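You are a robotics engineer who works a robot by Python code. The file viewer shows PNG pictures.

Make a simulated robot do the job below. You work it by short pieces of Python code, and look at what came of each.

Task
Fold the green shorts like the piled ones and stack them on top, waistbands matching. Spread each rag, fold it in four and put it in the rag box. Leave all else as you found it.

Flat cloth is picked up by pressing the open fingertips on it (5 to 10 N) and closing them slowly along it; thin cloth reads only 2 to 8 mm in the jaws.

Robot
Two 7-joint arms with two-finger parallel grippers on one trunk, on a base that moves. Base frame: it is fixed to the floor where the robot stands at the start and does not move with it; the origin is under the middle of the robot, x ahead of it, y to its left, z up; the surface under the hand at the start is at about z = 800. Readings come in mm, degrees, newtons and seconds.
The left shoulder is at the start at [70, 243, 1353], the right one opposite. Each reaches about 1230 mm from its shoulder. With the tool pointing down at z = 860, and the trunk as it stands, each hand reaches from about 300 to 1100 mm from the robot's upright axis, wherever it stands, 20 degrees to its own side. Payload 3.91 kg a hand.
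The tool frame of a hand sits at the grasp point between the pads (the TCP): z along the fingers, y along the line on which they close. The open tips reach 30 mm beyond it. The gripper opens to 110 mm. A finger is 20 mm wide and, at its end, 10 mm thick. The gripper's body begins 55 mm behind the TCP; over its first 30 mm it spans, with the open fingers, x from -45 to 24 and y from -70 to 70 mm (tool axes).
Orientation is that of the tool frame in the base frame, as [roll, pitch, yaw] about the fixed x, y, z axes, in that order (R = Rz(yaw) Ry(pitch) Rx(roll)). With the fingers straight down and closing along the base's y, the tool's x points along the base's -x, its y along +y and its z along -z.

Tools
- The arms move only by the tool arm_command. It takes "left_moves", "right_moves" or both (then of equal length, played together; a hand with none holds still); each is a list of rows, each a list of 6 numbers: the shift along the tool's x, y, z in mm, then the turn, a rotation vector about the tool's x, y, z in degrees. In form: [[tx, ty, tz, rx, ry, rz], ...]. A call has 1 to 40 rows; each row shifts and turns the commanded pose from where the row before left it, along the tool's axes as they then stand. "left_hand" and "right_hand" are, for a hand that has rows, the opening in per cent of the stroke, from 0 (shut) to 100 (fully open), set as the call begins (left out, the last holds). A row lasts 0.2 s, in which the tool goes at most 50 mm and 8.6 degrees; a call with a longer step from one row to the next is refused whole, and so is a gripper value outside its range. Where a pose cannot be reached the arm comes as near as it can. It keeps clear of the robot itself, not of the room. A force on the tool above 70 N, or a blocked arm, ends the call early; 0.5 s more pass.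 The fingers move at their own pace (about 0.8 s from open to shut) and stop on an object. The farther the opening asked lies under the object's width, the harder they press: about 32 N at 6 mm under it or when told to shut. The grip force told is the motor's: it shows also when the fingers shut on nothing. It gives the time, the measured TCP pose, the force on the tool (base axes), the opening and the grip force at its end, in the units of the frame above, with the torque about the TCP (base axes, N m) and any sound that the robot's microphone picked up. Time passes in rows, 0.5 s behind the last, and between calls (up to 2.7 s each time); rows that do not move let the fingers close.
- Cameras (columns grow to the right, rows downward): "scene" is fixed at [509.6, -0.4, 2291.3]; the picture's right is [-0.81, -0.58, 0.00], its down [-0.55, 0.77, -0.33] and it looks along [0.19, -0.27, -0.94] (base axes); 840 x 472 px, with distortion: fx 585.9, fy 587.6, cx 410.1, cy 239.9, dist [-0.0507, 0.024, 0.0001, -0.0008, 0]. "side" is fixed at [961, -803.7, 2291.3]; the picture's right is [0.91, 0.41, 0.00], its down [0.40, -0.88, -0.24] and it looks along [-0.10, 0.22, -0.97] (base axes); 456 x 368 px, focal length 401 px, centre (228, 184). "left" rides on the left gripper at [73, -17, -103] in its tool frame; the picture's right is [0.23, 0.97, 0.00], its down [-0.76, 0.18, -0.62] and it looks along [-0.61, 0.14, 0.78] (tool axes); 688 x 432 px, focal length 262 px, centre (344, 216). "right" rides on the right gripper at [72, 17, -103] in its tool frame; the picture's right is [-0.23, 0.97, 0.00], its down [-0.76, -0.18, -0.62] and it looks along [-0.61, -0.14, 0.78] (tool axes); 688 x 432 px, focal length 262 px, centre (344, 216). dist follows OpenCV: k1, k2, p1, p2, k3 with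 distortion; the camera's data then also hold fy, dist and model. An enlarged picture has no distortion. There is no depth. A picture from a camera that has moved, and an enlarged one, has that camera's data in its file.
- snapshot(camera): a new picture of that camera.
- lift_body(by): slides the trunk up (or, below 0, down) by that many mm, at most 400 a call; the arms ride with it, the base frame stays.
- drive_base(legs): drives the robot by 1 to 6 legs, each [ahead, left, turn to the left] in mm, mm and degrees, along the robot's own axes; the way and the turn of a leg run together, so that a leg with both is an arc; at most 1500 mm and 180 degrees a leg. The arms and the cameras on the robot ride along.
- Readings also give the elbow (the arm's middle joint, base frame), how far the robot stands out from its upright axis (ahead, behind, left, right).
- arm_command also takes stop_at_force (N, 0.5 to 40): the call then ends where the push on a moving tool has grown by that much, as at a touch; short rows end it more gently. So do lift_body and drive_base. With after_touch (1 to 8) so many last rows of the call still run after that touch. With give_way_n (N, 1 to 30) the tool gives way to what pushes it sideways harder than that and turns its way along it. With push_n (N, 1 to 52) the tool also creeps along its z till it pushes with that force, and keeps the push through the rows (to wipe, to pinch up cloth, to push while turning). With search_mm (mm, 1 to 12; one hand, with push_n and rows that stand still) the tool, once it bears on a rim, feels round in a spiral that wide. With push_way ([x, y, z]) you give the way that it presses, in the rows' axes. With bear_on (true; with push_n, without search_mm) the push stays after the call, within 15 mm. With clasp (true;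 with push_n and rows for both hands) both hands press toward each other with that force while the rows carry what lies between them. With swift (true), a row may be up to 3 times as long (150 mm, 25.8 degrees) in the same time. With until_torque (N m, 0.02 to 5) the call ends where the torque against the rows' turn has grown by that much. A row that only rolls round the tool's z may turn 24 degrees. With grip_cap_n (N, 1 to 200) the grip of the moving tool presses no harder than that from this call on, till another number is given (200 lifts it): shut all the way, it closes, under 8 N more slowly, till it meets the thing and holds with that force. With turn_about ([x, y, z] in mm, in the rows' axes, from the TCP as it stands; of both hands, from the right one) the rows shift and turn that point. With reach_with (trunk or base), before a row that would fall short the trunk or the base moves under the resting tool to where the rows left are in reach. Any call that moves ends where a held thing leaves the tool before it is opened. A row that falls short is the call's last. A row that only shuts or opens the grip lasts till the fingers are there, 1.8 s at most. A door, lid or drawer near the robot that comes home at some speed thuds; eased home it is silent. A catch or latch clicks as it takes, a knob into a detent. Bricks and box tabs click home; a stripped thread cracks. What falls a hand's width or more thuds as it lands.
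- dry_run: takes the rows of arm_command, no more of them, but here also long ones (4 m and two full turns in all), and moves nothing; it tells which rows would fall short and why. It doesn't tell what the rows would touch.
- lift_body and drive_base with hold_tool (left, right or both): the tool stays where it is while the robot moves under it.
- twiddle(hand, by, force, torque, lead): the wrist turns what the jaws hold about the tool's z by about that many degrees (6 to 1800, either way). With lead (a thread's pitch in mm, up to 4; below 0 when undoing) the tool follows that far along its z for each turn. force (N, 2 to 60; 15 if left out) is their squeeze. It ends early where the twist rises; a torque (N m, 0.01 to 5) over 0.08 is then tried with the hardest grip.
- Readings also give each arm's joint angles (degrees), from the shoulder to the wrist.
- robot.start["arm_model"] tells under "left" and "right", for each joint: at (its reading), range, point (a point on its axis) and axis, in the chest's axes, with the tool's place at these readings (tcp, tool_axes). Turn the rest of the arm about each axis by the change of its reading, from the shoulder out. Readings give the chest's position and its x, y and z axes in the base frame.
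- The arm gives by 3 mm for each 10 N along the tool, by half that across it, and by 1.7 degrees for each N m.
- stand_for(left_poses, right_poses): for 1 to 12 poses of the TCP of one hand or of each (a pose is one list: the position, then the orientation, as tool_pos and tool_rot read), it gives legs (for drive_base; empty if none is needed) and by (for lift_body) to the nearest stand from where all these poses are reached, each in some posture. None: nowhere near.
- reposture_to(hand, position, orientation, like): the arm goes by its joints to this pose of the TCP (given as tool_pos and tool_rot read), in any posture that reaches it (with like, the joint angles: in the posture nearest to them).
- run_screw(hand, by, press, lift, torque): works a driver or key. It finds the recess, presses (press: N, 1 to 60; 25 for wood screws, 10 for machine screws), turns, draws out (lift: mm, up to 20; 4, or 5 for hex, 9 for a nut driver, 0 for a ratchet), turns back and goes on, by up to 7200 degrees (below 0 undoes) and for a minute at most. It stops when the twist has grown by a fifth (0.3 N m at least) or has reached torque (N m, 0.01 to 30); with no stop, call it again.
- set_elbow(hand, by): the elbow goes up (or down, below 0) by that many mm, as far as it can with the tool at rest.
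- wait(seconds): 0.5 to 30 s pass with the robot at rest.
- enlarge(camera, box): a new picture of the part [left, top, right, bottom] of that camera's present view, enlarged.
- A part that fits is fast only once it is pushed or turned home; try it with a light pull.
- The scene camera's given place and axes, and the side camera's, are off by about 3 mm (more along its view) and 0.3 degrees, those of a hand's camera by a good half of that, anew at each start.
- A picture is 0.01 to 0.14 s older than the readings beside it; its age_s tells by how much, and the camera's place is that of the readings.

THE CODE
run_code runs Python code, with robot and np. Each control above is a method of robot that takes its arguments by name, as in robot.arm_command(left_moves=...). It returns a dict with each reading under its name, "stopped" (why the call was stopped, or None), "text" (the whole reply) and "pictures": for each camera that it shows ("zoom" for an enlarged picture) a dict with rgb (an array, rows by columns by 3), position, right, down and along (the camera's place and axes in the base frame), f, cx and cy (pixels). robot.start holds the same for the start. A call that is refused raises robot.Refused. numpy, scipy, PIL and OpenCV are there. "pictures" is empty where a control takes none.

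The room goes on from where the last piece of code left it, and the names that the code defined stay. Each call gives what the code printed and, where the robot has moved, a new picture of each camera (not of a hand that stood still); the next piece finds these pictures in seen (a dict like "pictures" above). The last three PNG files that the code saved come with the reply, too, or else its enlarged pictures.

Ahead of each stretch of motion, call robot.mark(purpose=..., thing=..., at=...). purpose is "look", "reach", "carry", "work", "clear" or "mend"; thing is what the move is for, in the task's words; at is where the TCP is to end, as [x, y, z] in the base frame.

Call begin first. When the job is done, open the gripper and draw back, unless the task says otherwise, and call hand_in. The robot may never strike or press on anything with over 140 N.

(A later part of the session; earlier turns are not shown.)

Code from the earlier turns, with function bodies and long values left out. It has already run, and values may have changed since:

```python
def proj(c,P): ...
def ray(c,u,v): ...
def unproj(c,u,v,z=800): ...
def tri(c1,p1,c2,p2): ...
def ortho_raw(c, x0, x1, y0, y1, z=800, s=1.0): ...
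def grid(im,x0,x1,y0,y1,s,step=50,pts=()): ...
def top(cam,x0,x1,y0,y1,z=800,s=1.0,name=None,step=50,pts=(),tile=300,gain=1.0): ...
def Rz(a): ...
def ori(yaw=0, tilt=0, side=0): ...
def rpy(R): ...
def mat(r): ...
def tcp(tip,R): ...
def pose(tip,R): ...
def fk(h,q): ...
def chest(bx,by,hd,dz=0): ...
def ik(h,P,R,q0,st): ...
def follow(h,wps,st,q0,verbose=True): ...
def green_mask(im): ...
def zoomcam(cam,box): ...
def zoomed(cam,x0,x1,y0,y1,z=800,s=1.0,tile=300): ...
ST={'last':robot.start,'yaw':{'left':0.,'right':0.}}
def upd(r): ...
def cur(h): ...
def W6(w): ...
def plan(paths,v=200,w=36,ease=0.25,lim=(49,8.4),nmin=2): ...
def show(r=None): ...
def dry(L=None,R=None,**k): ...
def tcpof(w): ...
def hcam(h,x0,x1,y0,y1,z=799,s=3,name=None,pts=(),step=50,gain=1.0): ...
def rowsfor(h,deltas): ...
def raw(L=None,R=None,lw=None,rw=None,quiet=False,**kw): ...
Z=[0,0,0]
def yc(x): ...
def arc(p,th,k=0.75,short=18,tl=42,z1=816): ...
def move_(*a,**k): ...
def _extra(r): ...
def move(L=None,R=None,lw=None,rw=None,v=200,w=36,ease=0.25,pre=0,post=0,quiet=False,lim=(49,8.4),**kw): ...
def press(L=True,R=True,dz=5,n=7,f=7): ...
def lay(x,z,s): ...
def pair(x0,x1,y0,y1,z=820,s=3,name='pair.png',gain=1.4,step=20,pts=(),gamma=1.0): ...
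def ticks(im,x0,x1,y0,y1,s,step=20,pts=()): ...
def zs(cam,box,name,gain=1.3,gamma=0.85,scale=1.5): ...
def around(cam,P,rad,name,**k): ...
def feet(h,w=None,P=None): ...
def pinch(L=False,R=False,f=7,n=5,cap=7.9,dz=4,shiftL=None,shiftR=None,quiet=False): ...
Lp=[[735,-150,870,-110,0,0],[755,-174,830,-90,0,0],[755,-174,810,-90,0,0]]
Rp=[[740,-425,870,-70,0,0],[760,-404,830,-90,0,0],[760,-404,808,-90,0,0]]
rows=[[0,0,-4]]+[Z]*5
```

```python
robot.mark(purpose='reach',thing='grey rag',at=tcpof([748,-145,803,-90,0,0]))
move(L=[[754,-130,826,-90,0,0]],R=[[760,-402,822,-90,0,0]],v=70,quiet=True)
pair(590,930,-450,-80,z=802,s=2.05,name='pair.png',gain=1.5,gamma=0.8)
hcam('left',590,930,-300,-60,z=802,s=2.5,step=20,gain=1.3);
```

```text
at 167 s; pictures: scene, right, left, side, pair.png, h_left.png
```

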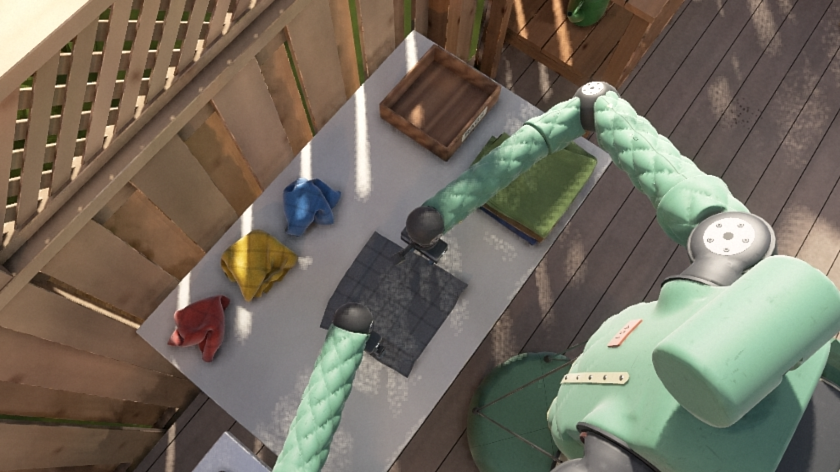

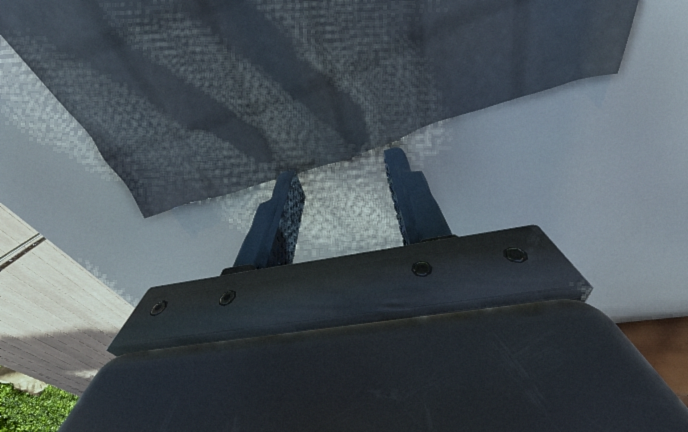

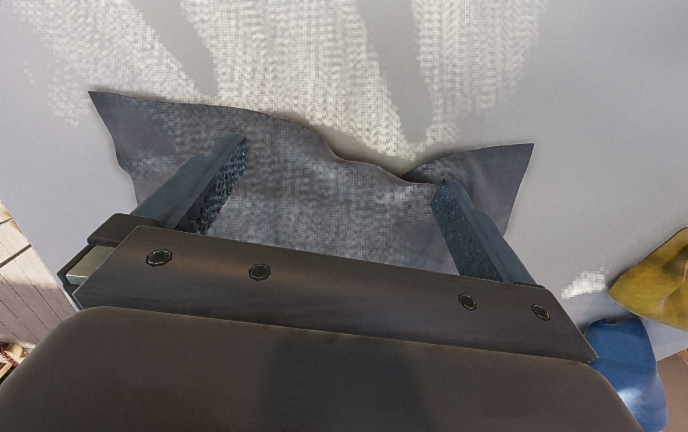

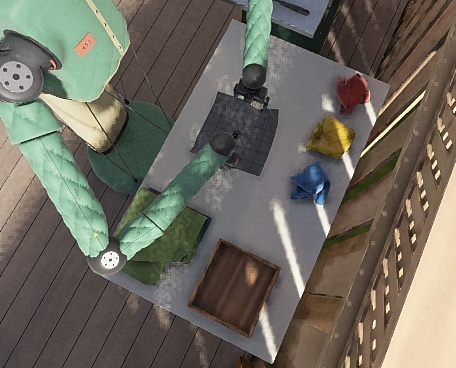

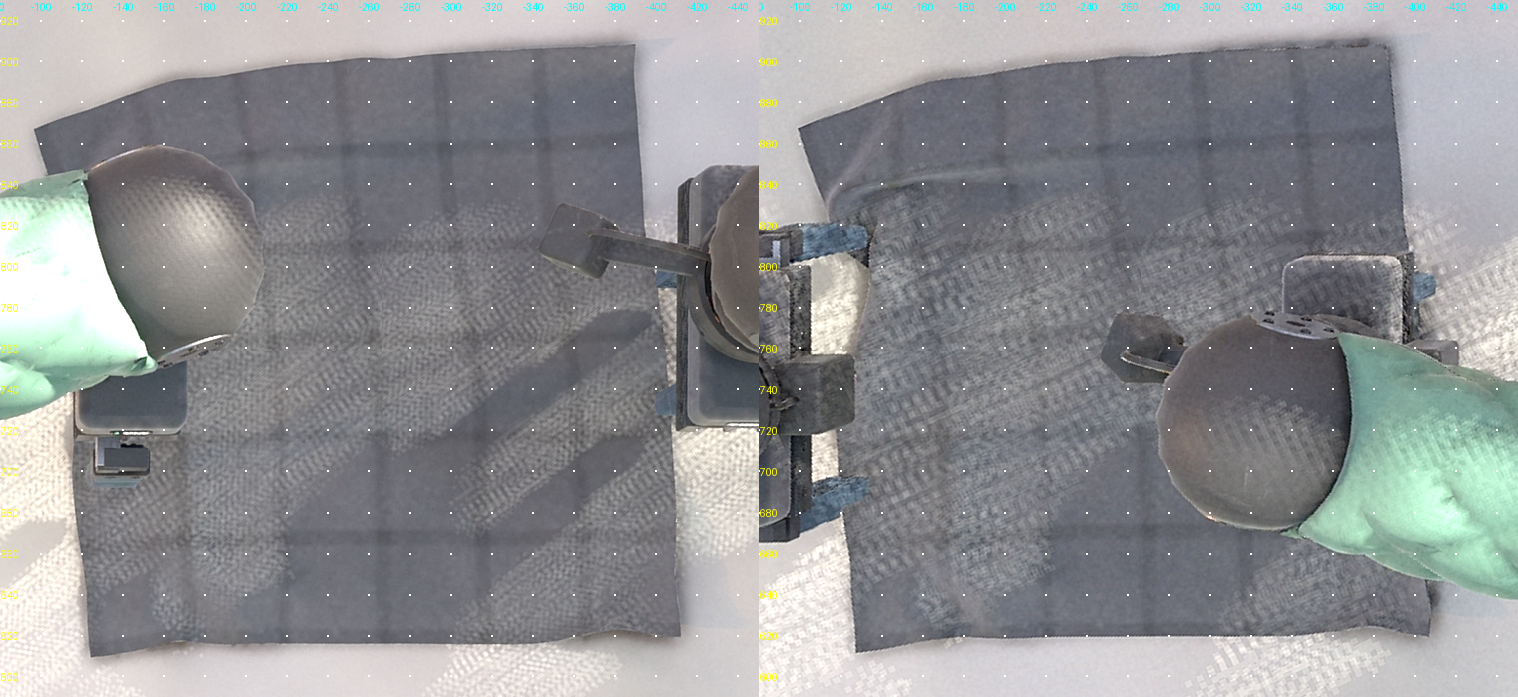

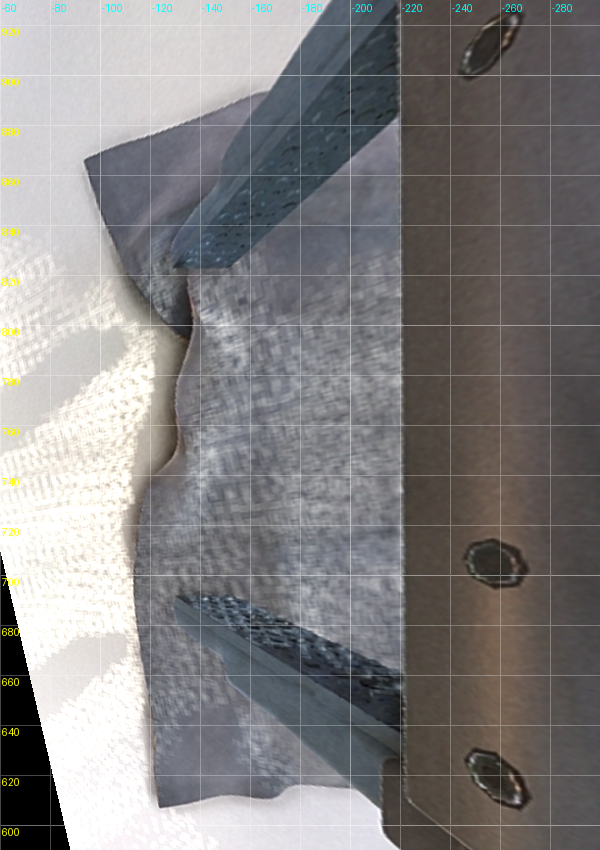

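```python
move(L=[[758,-153,822,-90,0,0],[758,-155,809,-89,0,0]],R=[[764,-388,818,-89,0,0],[764,-387,808,-89,0,0]],lw=50,rw=50,v=70,quiet=True)
robot.mark(purpose='work',thing='grey rag',at=tcpof([650,-155,815,-90,0,-25]))
pinch(L=True,R=True,quiet=True); print(ST['last']['left_width'],ST['last']['right_width'])
if min(ST['last']['left_width'],ST['last']['right_width'])>1.5:
    move(L=[[768,-155,870,-90,0,-10],[800,-155,945,-90,0,-25]],R=[[772,-387,870,-90,0,-10],[802,-387,945,-90,0,-25]],lw=0,rw=0,grip_cap_n=30,pre=1,v=120)
cL=zs('left',[180,0,520,260],'z1.png',gain=1.3)
cR=zs('right',[180,0,520,260],'z2.png',gain=1.3)
```

```text
pressed [('left', np.float64(802.0), [-1.1, 1.2, 7.9]), ('right', np.float64(801.6), [-1.4, -0.5, 5.9])]
0.0 2.9
at 174 s; pictures: scene, right, left, side, z1.png, z2.png
```

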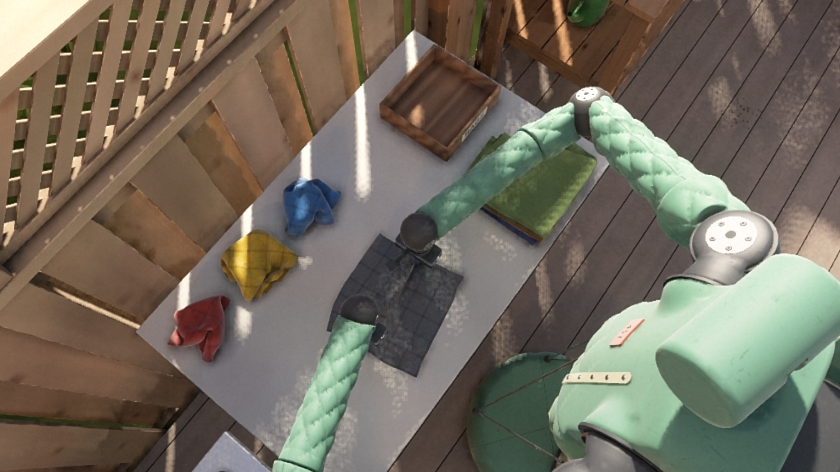

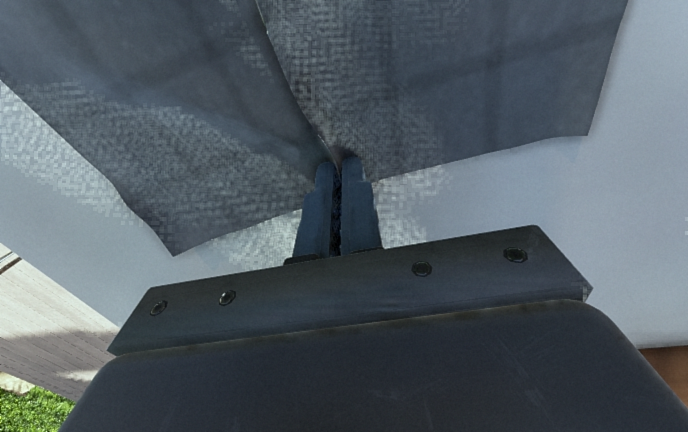

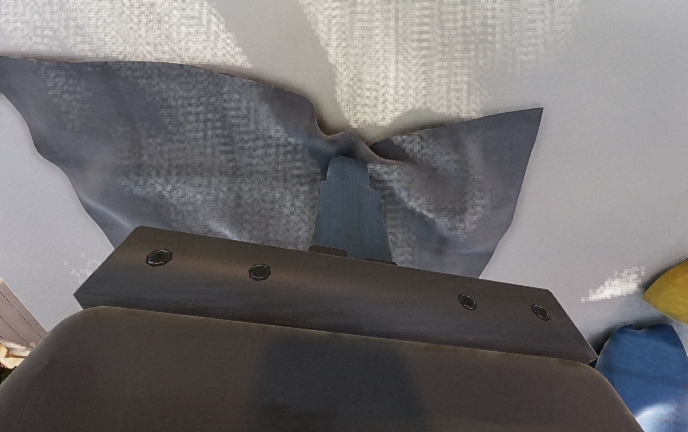

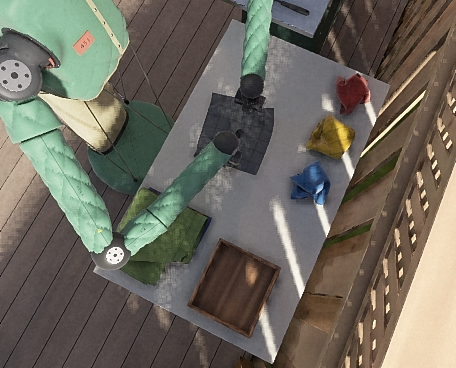

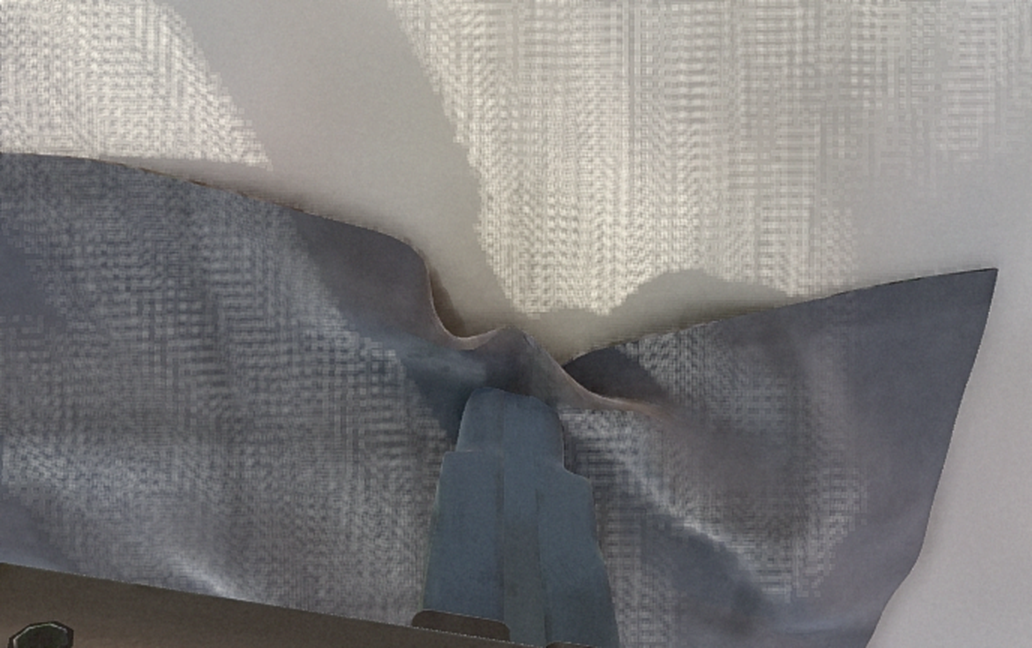

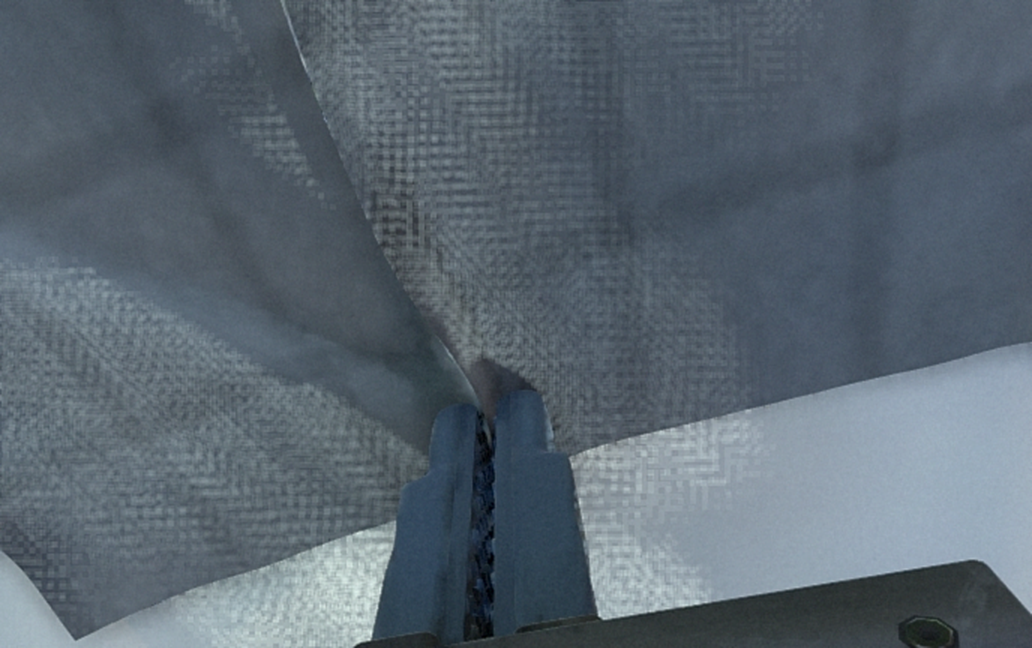

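```python
pair(570,930,-450,-80,z=802,s=2.05,name='pair.png',gain=1.5,gamma=0.8)
hcam('left',570,930,-260,-60,z=802,s=2.6,step=20,gain=1.3);
```

```text
at 174 s; pictures: pair.png, h_left.png
```

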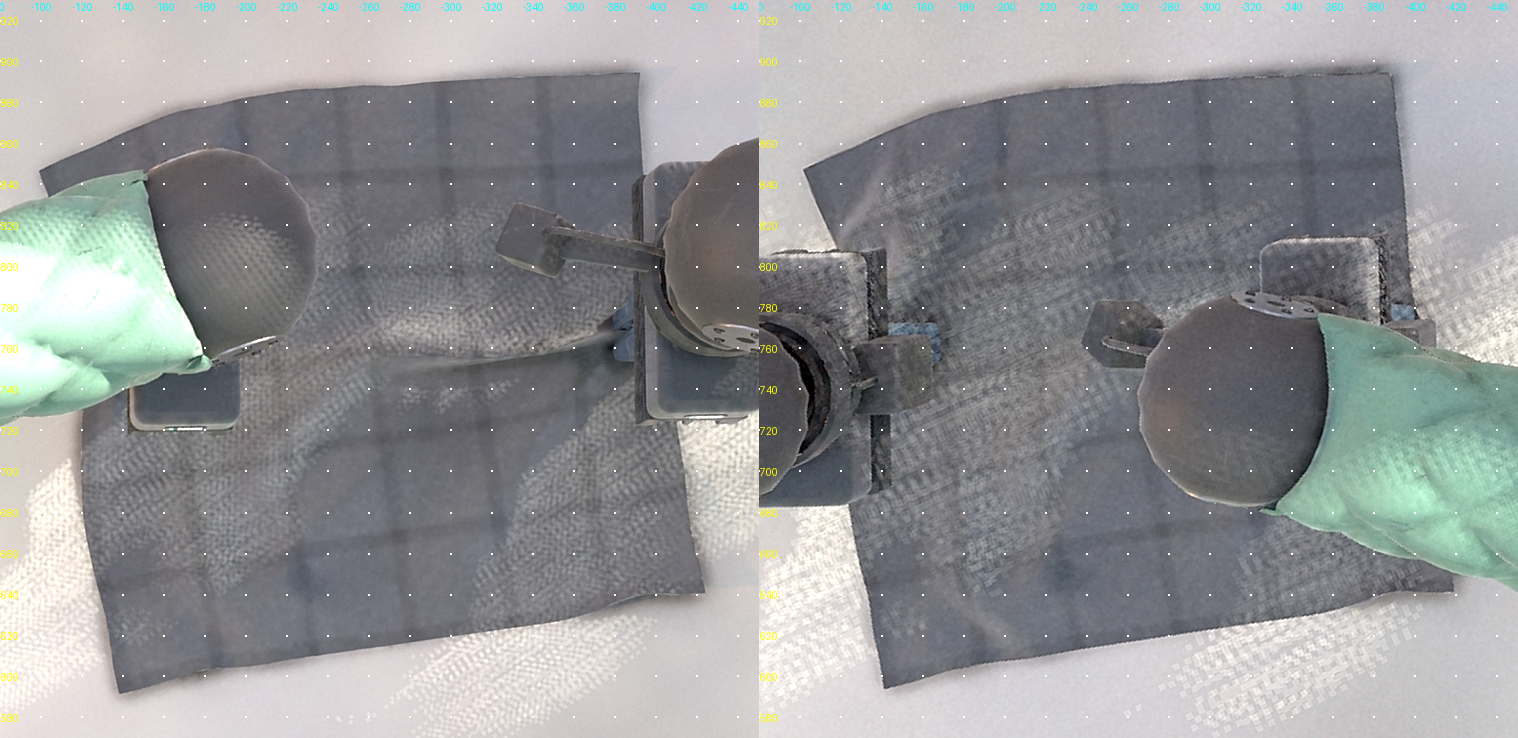

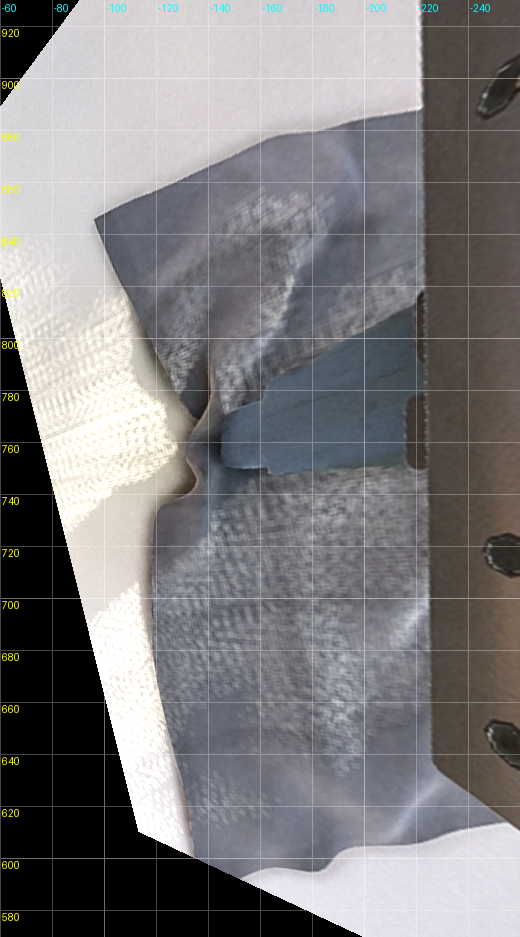

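```python
robot.mark(purpose='mend',thing='grey rag',at=tcpof([738,-177,802,-85,0,0]))
move(L=[[757,-156,820,-89,0,0]],v=70,quiet=True)
move(L=[[740,-175,822,-86,0,0],[738,-177,809,-85,0,0]],lw=50,v=60,quiet=True)
pinch(L=True,f=8,quiet=True); print(ST['last']['left_width'],ST['last']['right_width'])
cL=zs('left',[180,0,520,260],'z1.png',gain=1.3)
```

```text
pressed [('left', np.float64(801.3), [-0.5, -0.4, 8.2])]
2.6 2.9
at 181 s; pictures: scene, left, side, z1.png
```

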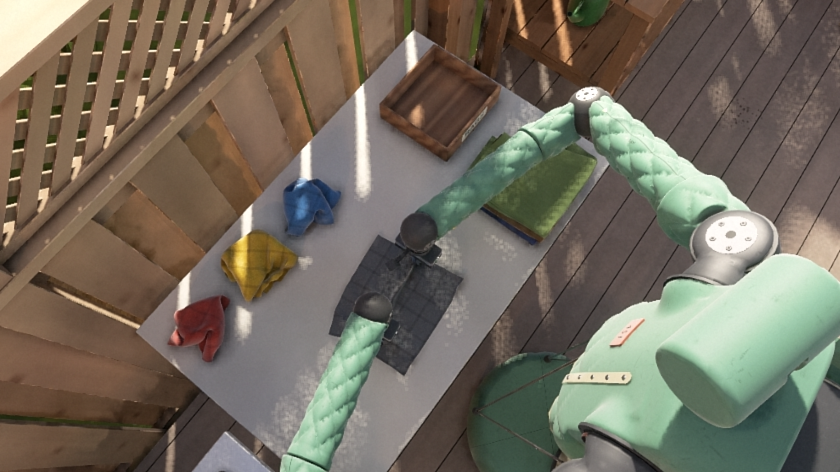

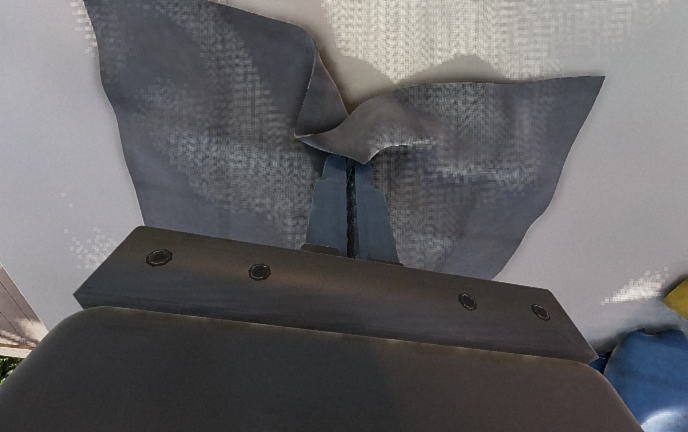

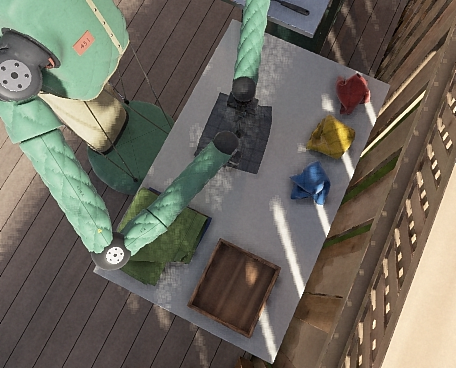

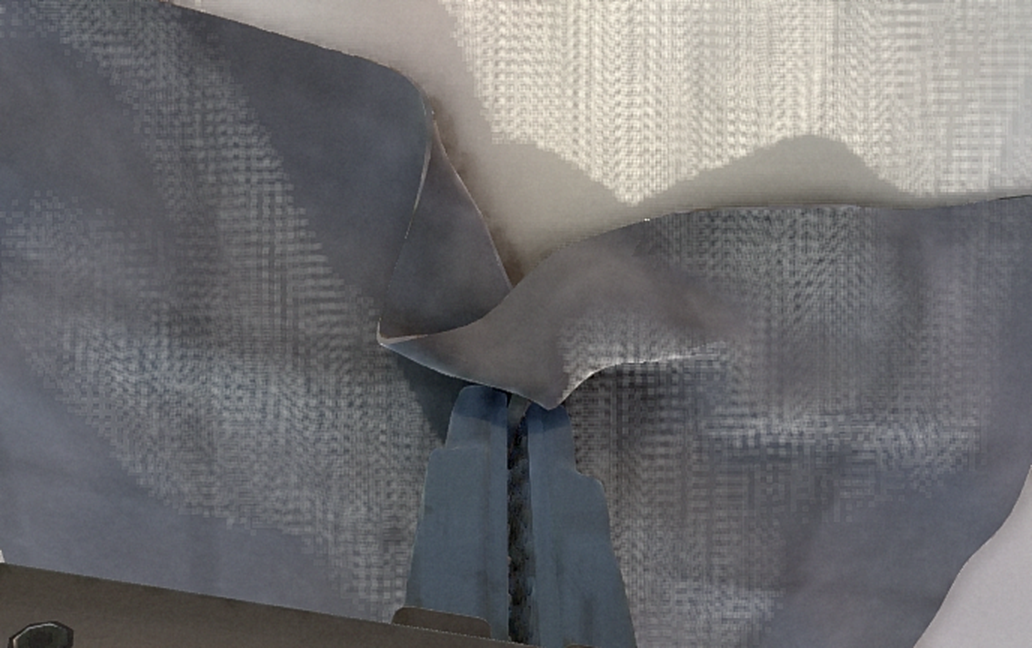

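```python
robot.mark(purpose='work',thing='grey rag',at=tcpof([650,-176,815,-90,0,-25]))
move(L=[[760,-176,870,-87,0,-10],[810,-176,950,-90,0,-25]],R=[[776,-388,870,-89,0,-10],[810,-388,950,-90,0,-25]],lw=0,rw=0,grip_cap_n=30,pre=1,v=120)
cL=zs('left',[180,0,520,260],'z1.png',gain=1.3)
pair(680,940,-470,-60,z=850,s=1.85,name='pair.png',gain=1.5,gamma=0.8)
```

```text
OFF left [ 0.2 -0.3 -3.6  0.1  0.2  0.1]
left tip [ 810.2 -176.3  946.4  -89.9    0.2  -24.9] w 2.6 grip 6.6 F [0.2, -0.4, -0.6] q [ 66.  49. -89. 127.  42. -82.  -8.] elb [580.0, 304.0, 1200.0]
right tip [ 809.8 -388.5  948.1  -89.9    0.   -24.8] w 2.6 grip 31.9 F [-0.6, -0.3, -0.1] q [  59.   39.  -81.  125. -141.   90.   -9.] elb [608.0, -878.9, 1133.1]
t 183.4 base [157.4, -321.0, -0.4] stopped None
at 185 s; pictures: scene, right, left, side, z1.png, pair.png
```

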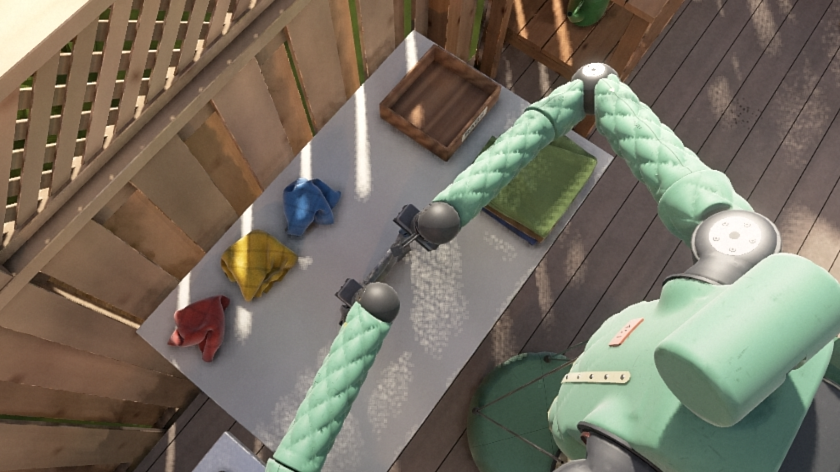

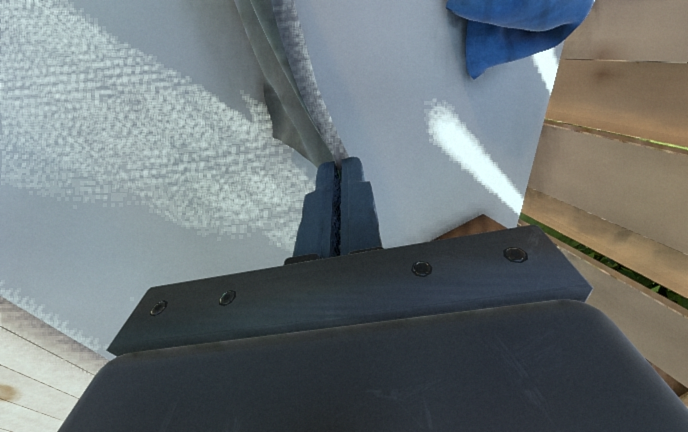

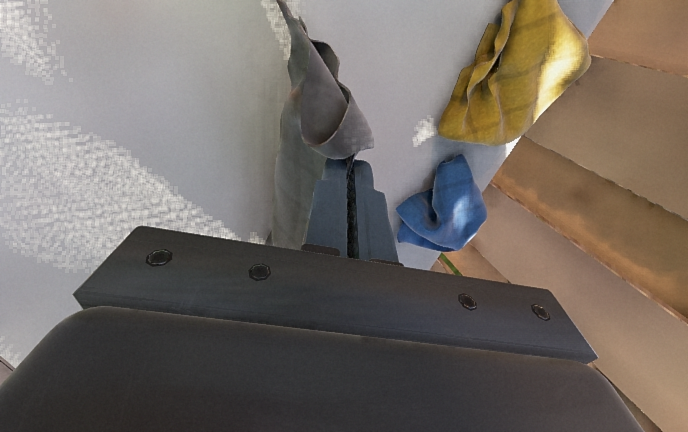

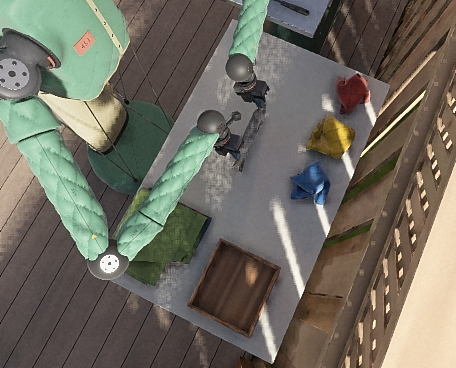

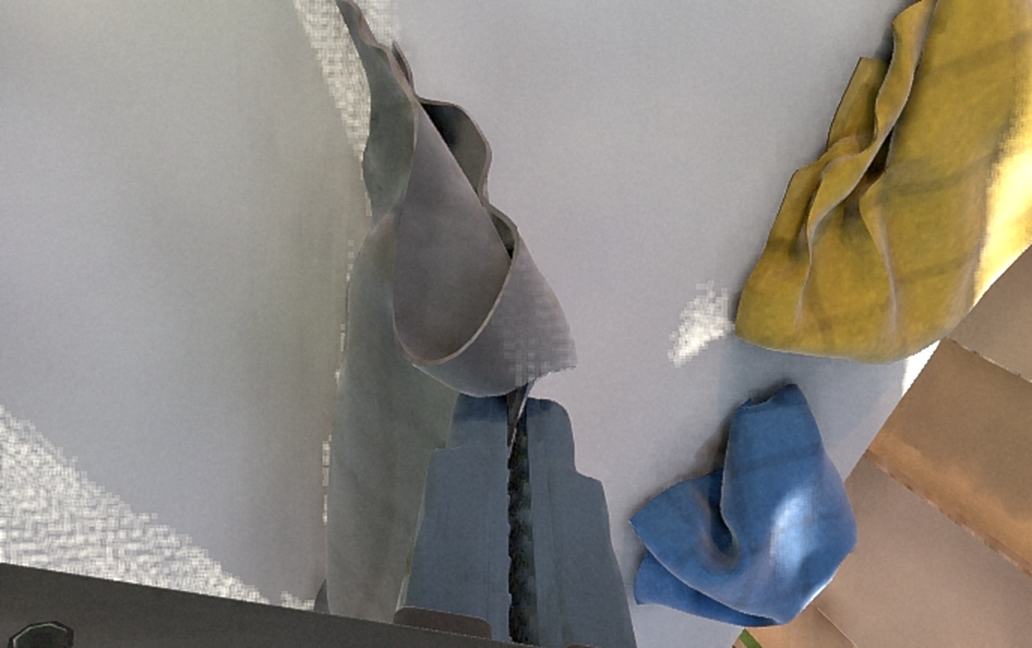

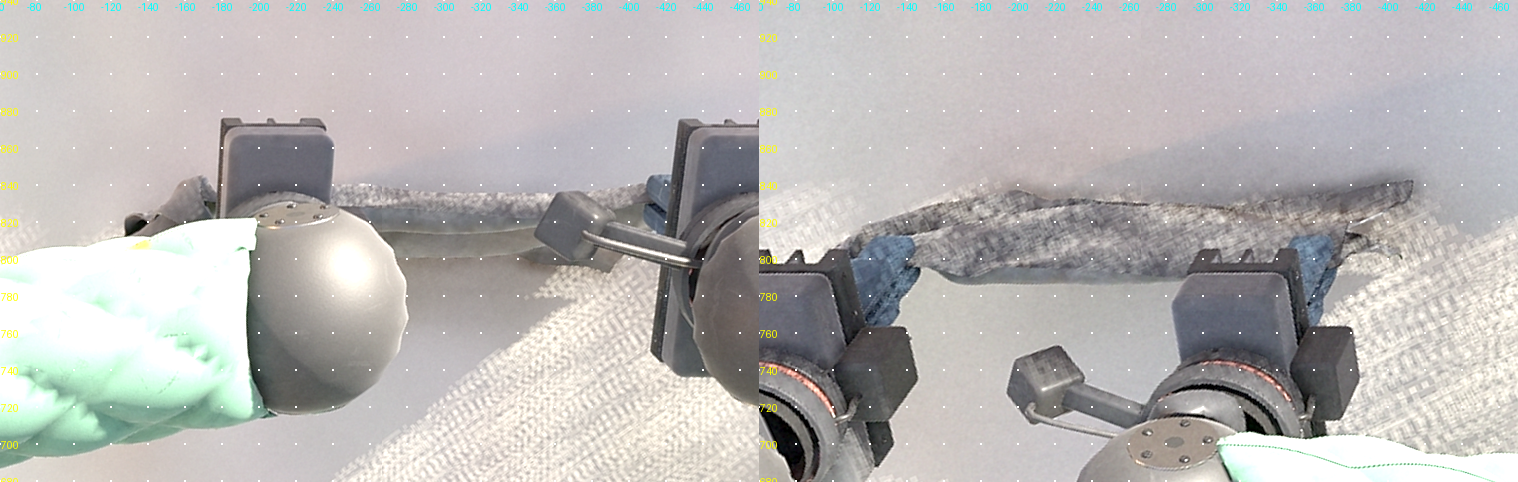

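```python
def two(x,z,s,yl=-176,yr=-388,yaw=-90): return [x,yl,z,yaw,0,s],[x,yr,z,yaw,0,s]
P=[two(795,925,-25),two(750,908,-24),two(700,872,-21),two(660,835,-19),two(635,813,-18)]
dry(L=[p[0] for p in P],R=[p[1] for p in P],v=110)
move(L=[p[0] for p in P],R=[p[1] for p in P],v=110)
pair(570,860,-450,-70,z=805,s=2,name='pair.png',gain=1.5,gamma=0.8)
cL=zs('left',[180,0,620,260],'z1.png',gain=1.3)
```

```text
11 every row is in reach
left tip [ 634.3 -176.1  813.   -89.9    0.   -17.9] w 2.6 grip 6.8 F [0.1, -0.4, -0.3] q [ 52.  50. -98. 134.  28. -82.   2.] elb [522.0, 313.0, 1122.0]
right tip [ 635.2 -386.8  811.2  -90.3    0.2  -18.5] w 2.6 grip 31.8 F [-0.8, -0.4, 0.3] q [  46.   40.  -90.  131. -154.   90.    1.] elb [536.0, -887.0, 1048.0]
t 187.1 base [157.4, -321.0, -0.4] stopped None
at 187 s; pictures: scene, right, left, side, pair.png, z1.png
```

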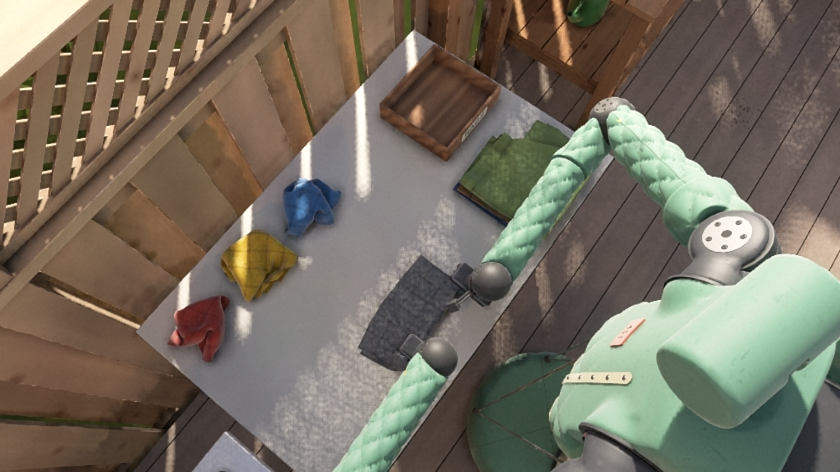

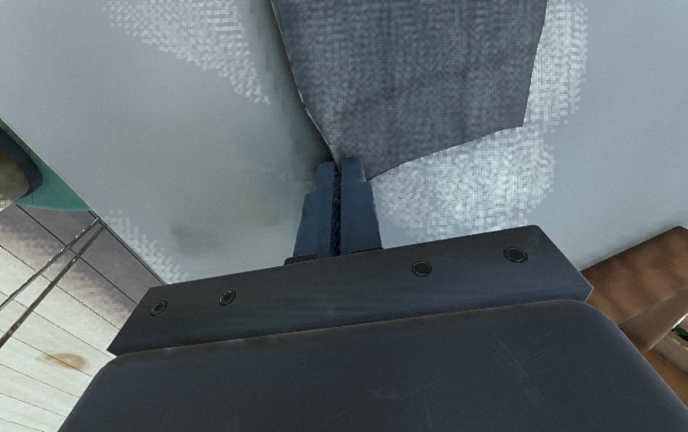

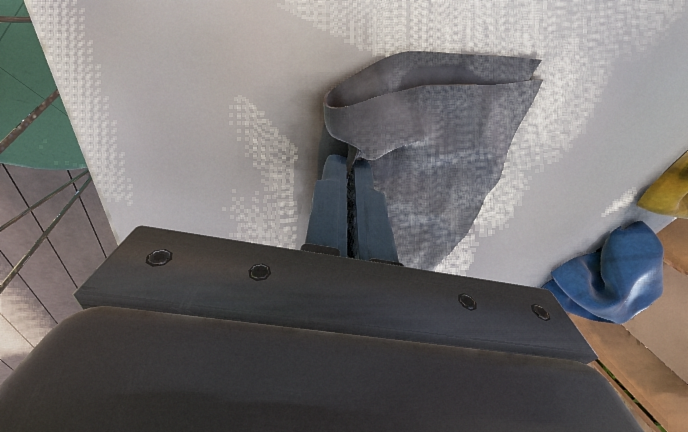

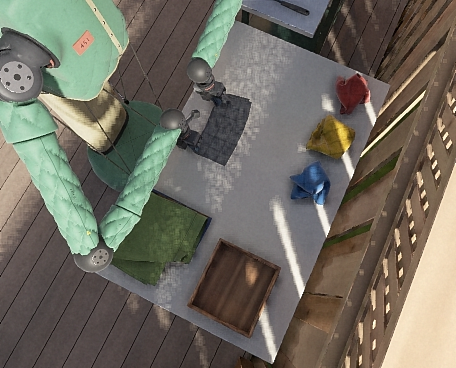

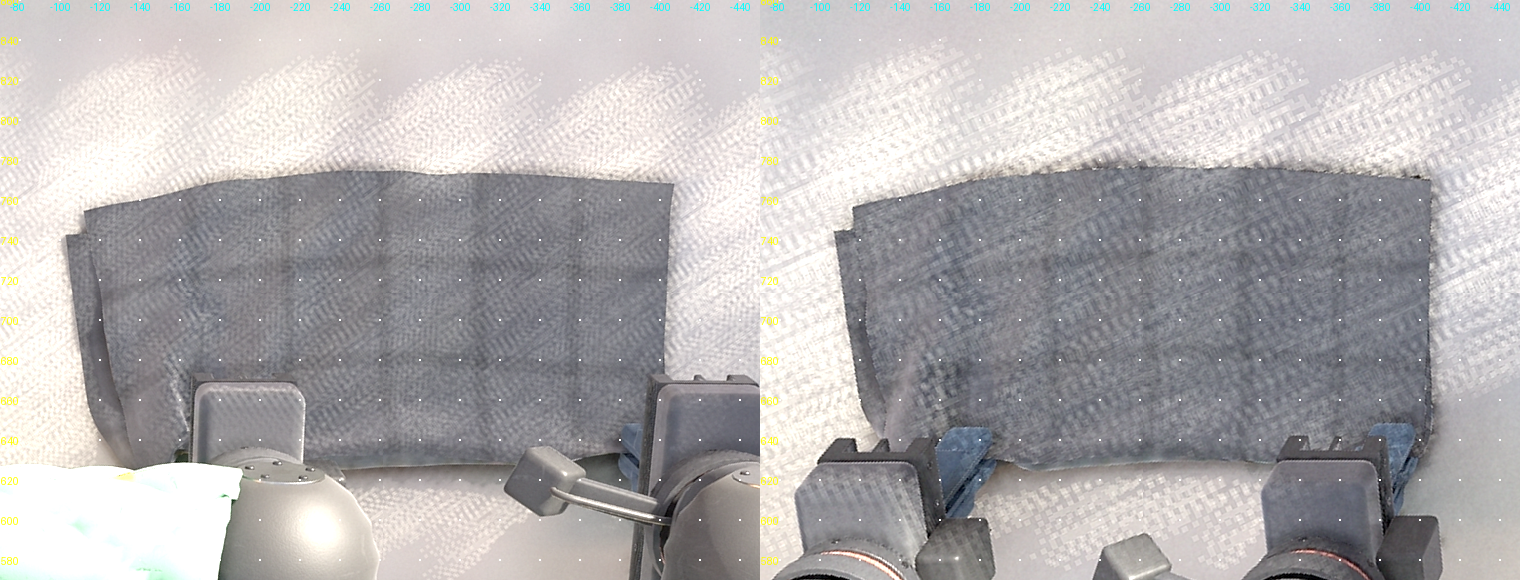

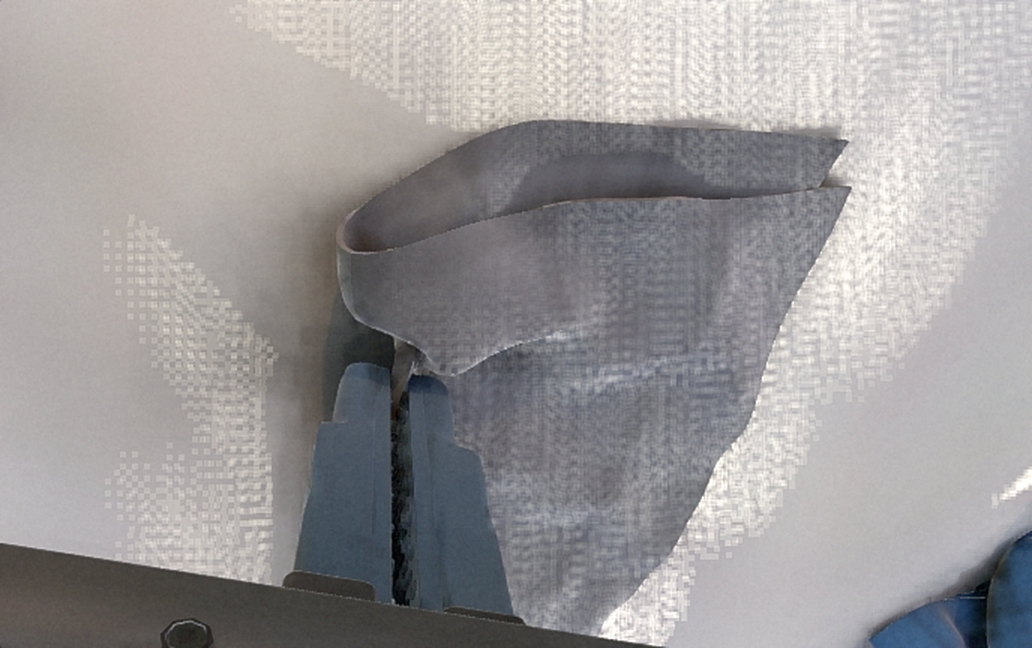

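```python
robot.mark(purpose='reach',thing='grey rag',at=tcpof([698,-260,804,0,0,0]))
Lp=[[622,-176,850,-90,0,-16],[680,-100,910,-55,0,-5],[800,-20,940,-20,0,0]]
Rp=[[623,-388,850,-90,0,-16],[670,-320,880,-45,0,-5],[698,-261,850,0,0,0]]
move(L=Lp,R=Rp,lw=24,rw=24,pre=2,v=150,w=40)
pair(570,860,-450,-70,z=805,s=2,name='pair.png',gain=1.5,gamma=0.8)
hcam('right',590,810,-430,-90,z=804,s=3,step=20,gain=1.3);
```

```text
left tip [800.7 -19.8 940.1 -20.3   0.1   0.1] w 23.7 grip 0.2 F [-0.2, -0.3, -0.6] q [ 60.  61. -76. 119.  71. -86.  37.] elb [490.0, 374.0, 1215.0]
right tip [ 697.9 -260.9  850.1    0.     0.3    0.1] w 24.3 grip 0.0 F [-0.3, -0.5, 0.5] q [  66.   25.  -98.  116. -117.   84.  -86.] elb [688.0, -759.0, 1147.0]
t 192.4 base [157.4, -321.0, -0.4] stopped None
at 192 s; pictures: scene, right, left, side, pair.png, h_right.png
```

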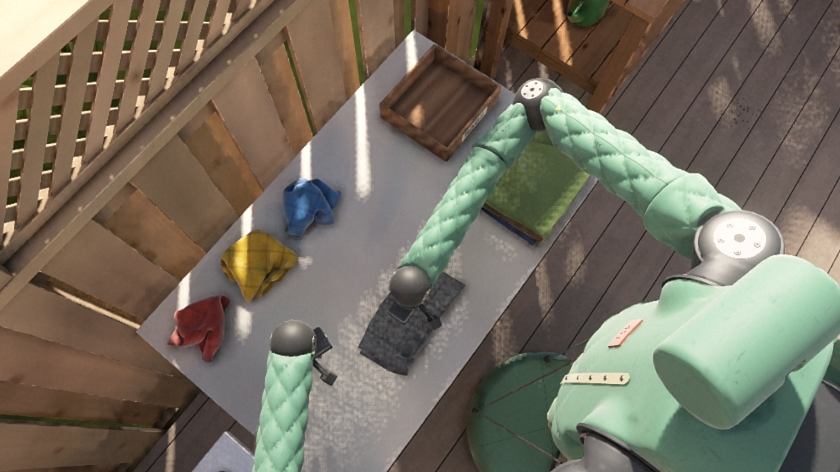

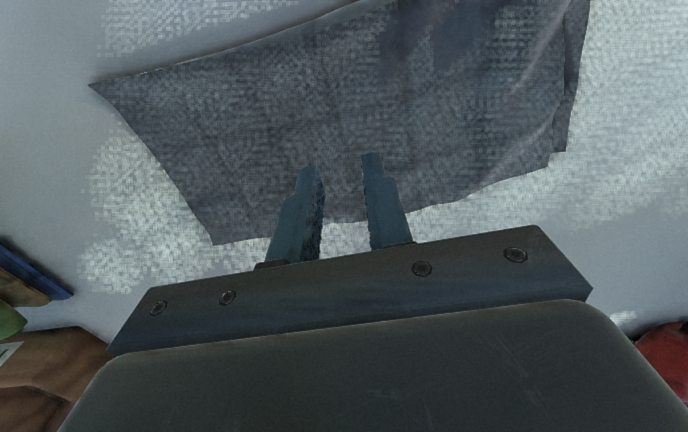

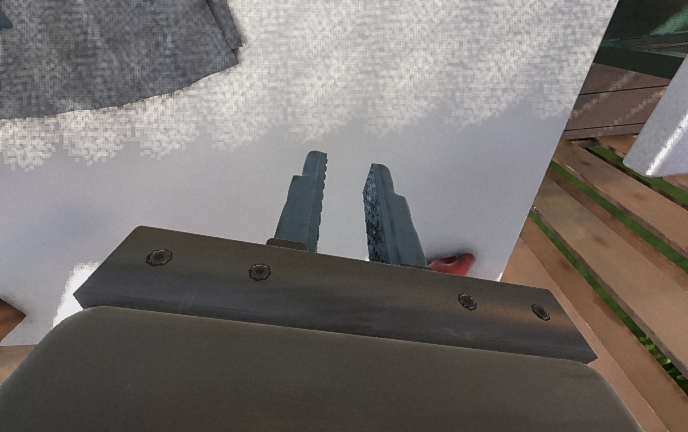

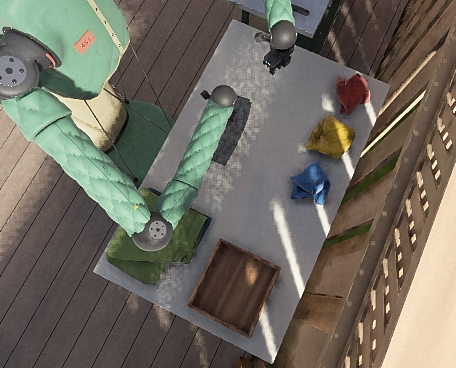

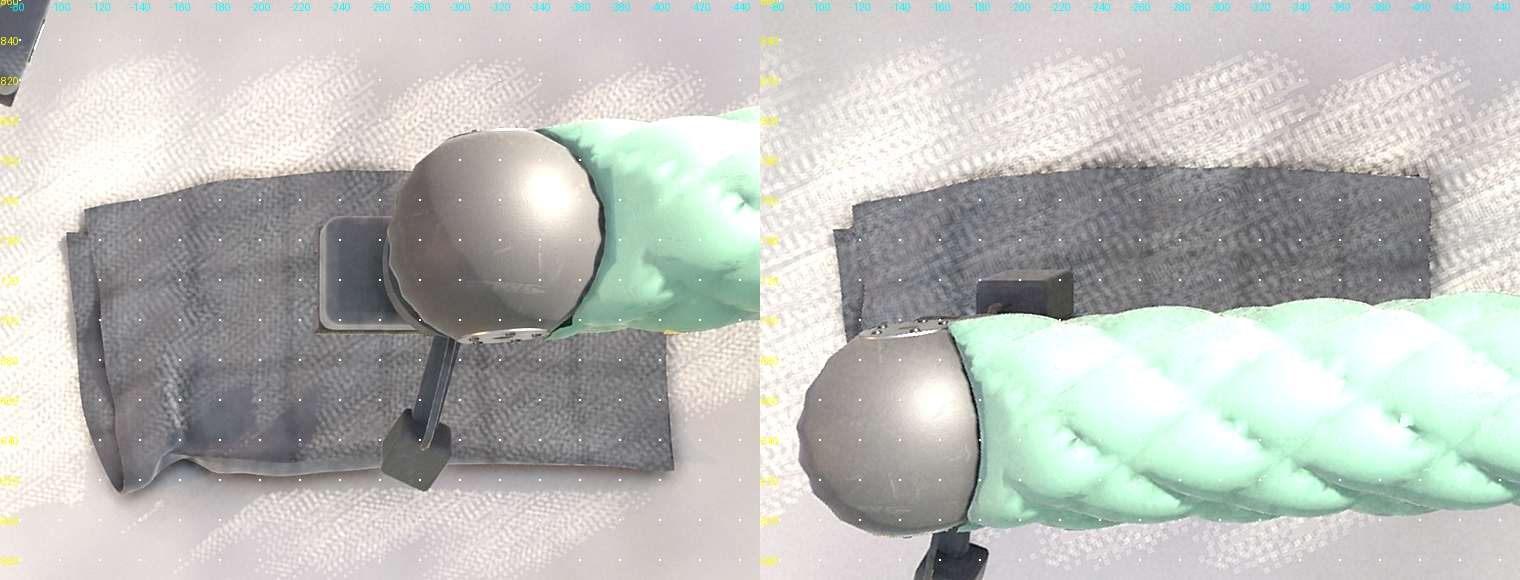

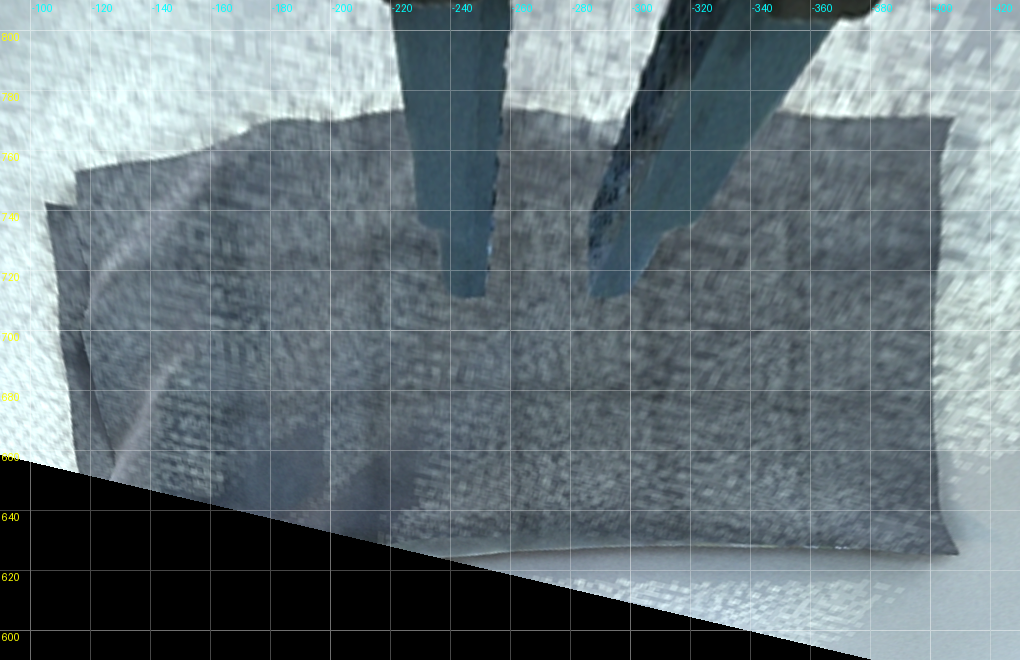

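```python
move(R=[[698,-258,811,0,0,0]],rw=54,v=70,quiet=True)
robot.mark(purpose='work',thing='grey rag',at=tcpof([700,-440,818,0,0,-20]))
pinch(R=True,f=8,quiet=True); print(ST['last']['right_width'])
print(ori(0,0,-20)[:,2])
if ST['last']['right_width']>2.5:
    move(R=[[699,-255,870,0,0,-8],[700,-245,955,0,0,-22]],rw=0,grip_cap_n=30,pre=1,v=120)
cR=zs('right',[180,0,520,260],'z1.png',gain=1.3)
cL=zs('left',[0,0,260,200],'z2.png',gain=1.3)
```

```text
pressed [('right', np.float64(802.0), [0.4, 0.0, 6.7])]
3.5
[ 0.    0.34 -0.94]
OFF right [-1.1 -0.4 -3.1 -0.   0.1  0.1]
left tip [801.2 -20.4 940.4 -20.4   0.1   0. ] w 23.7 grip 0.1 F [-0.1, -0.2, -0.3] q [ 60.  61. -76. 118.  71. -86.  36.] elb [490.0, 374.0, 1215.0]
right tip [ 698.9 -245.4  951.9   -0.     0.1  -21.9] w 3.2 grip 31.4 F [-0.8, -0.6, 0.5] q [  66.   33.  -88.  124. -114.   70.  -90.] elb [658.0, -829.0, 1162.0]
t 202.5 base [157.4, -321.0, -0.4] stopped None
at 203 s; pictures: scene, right, side, z1.png, z2.png
```

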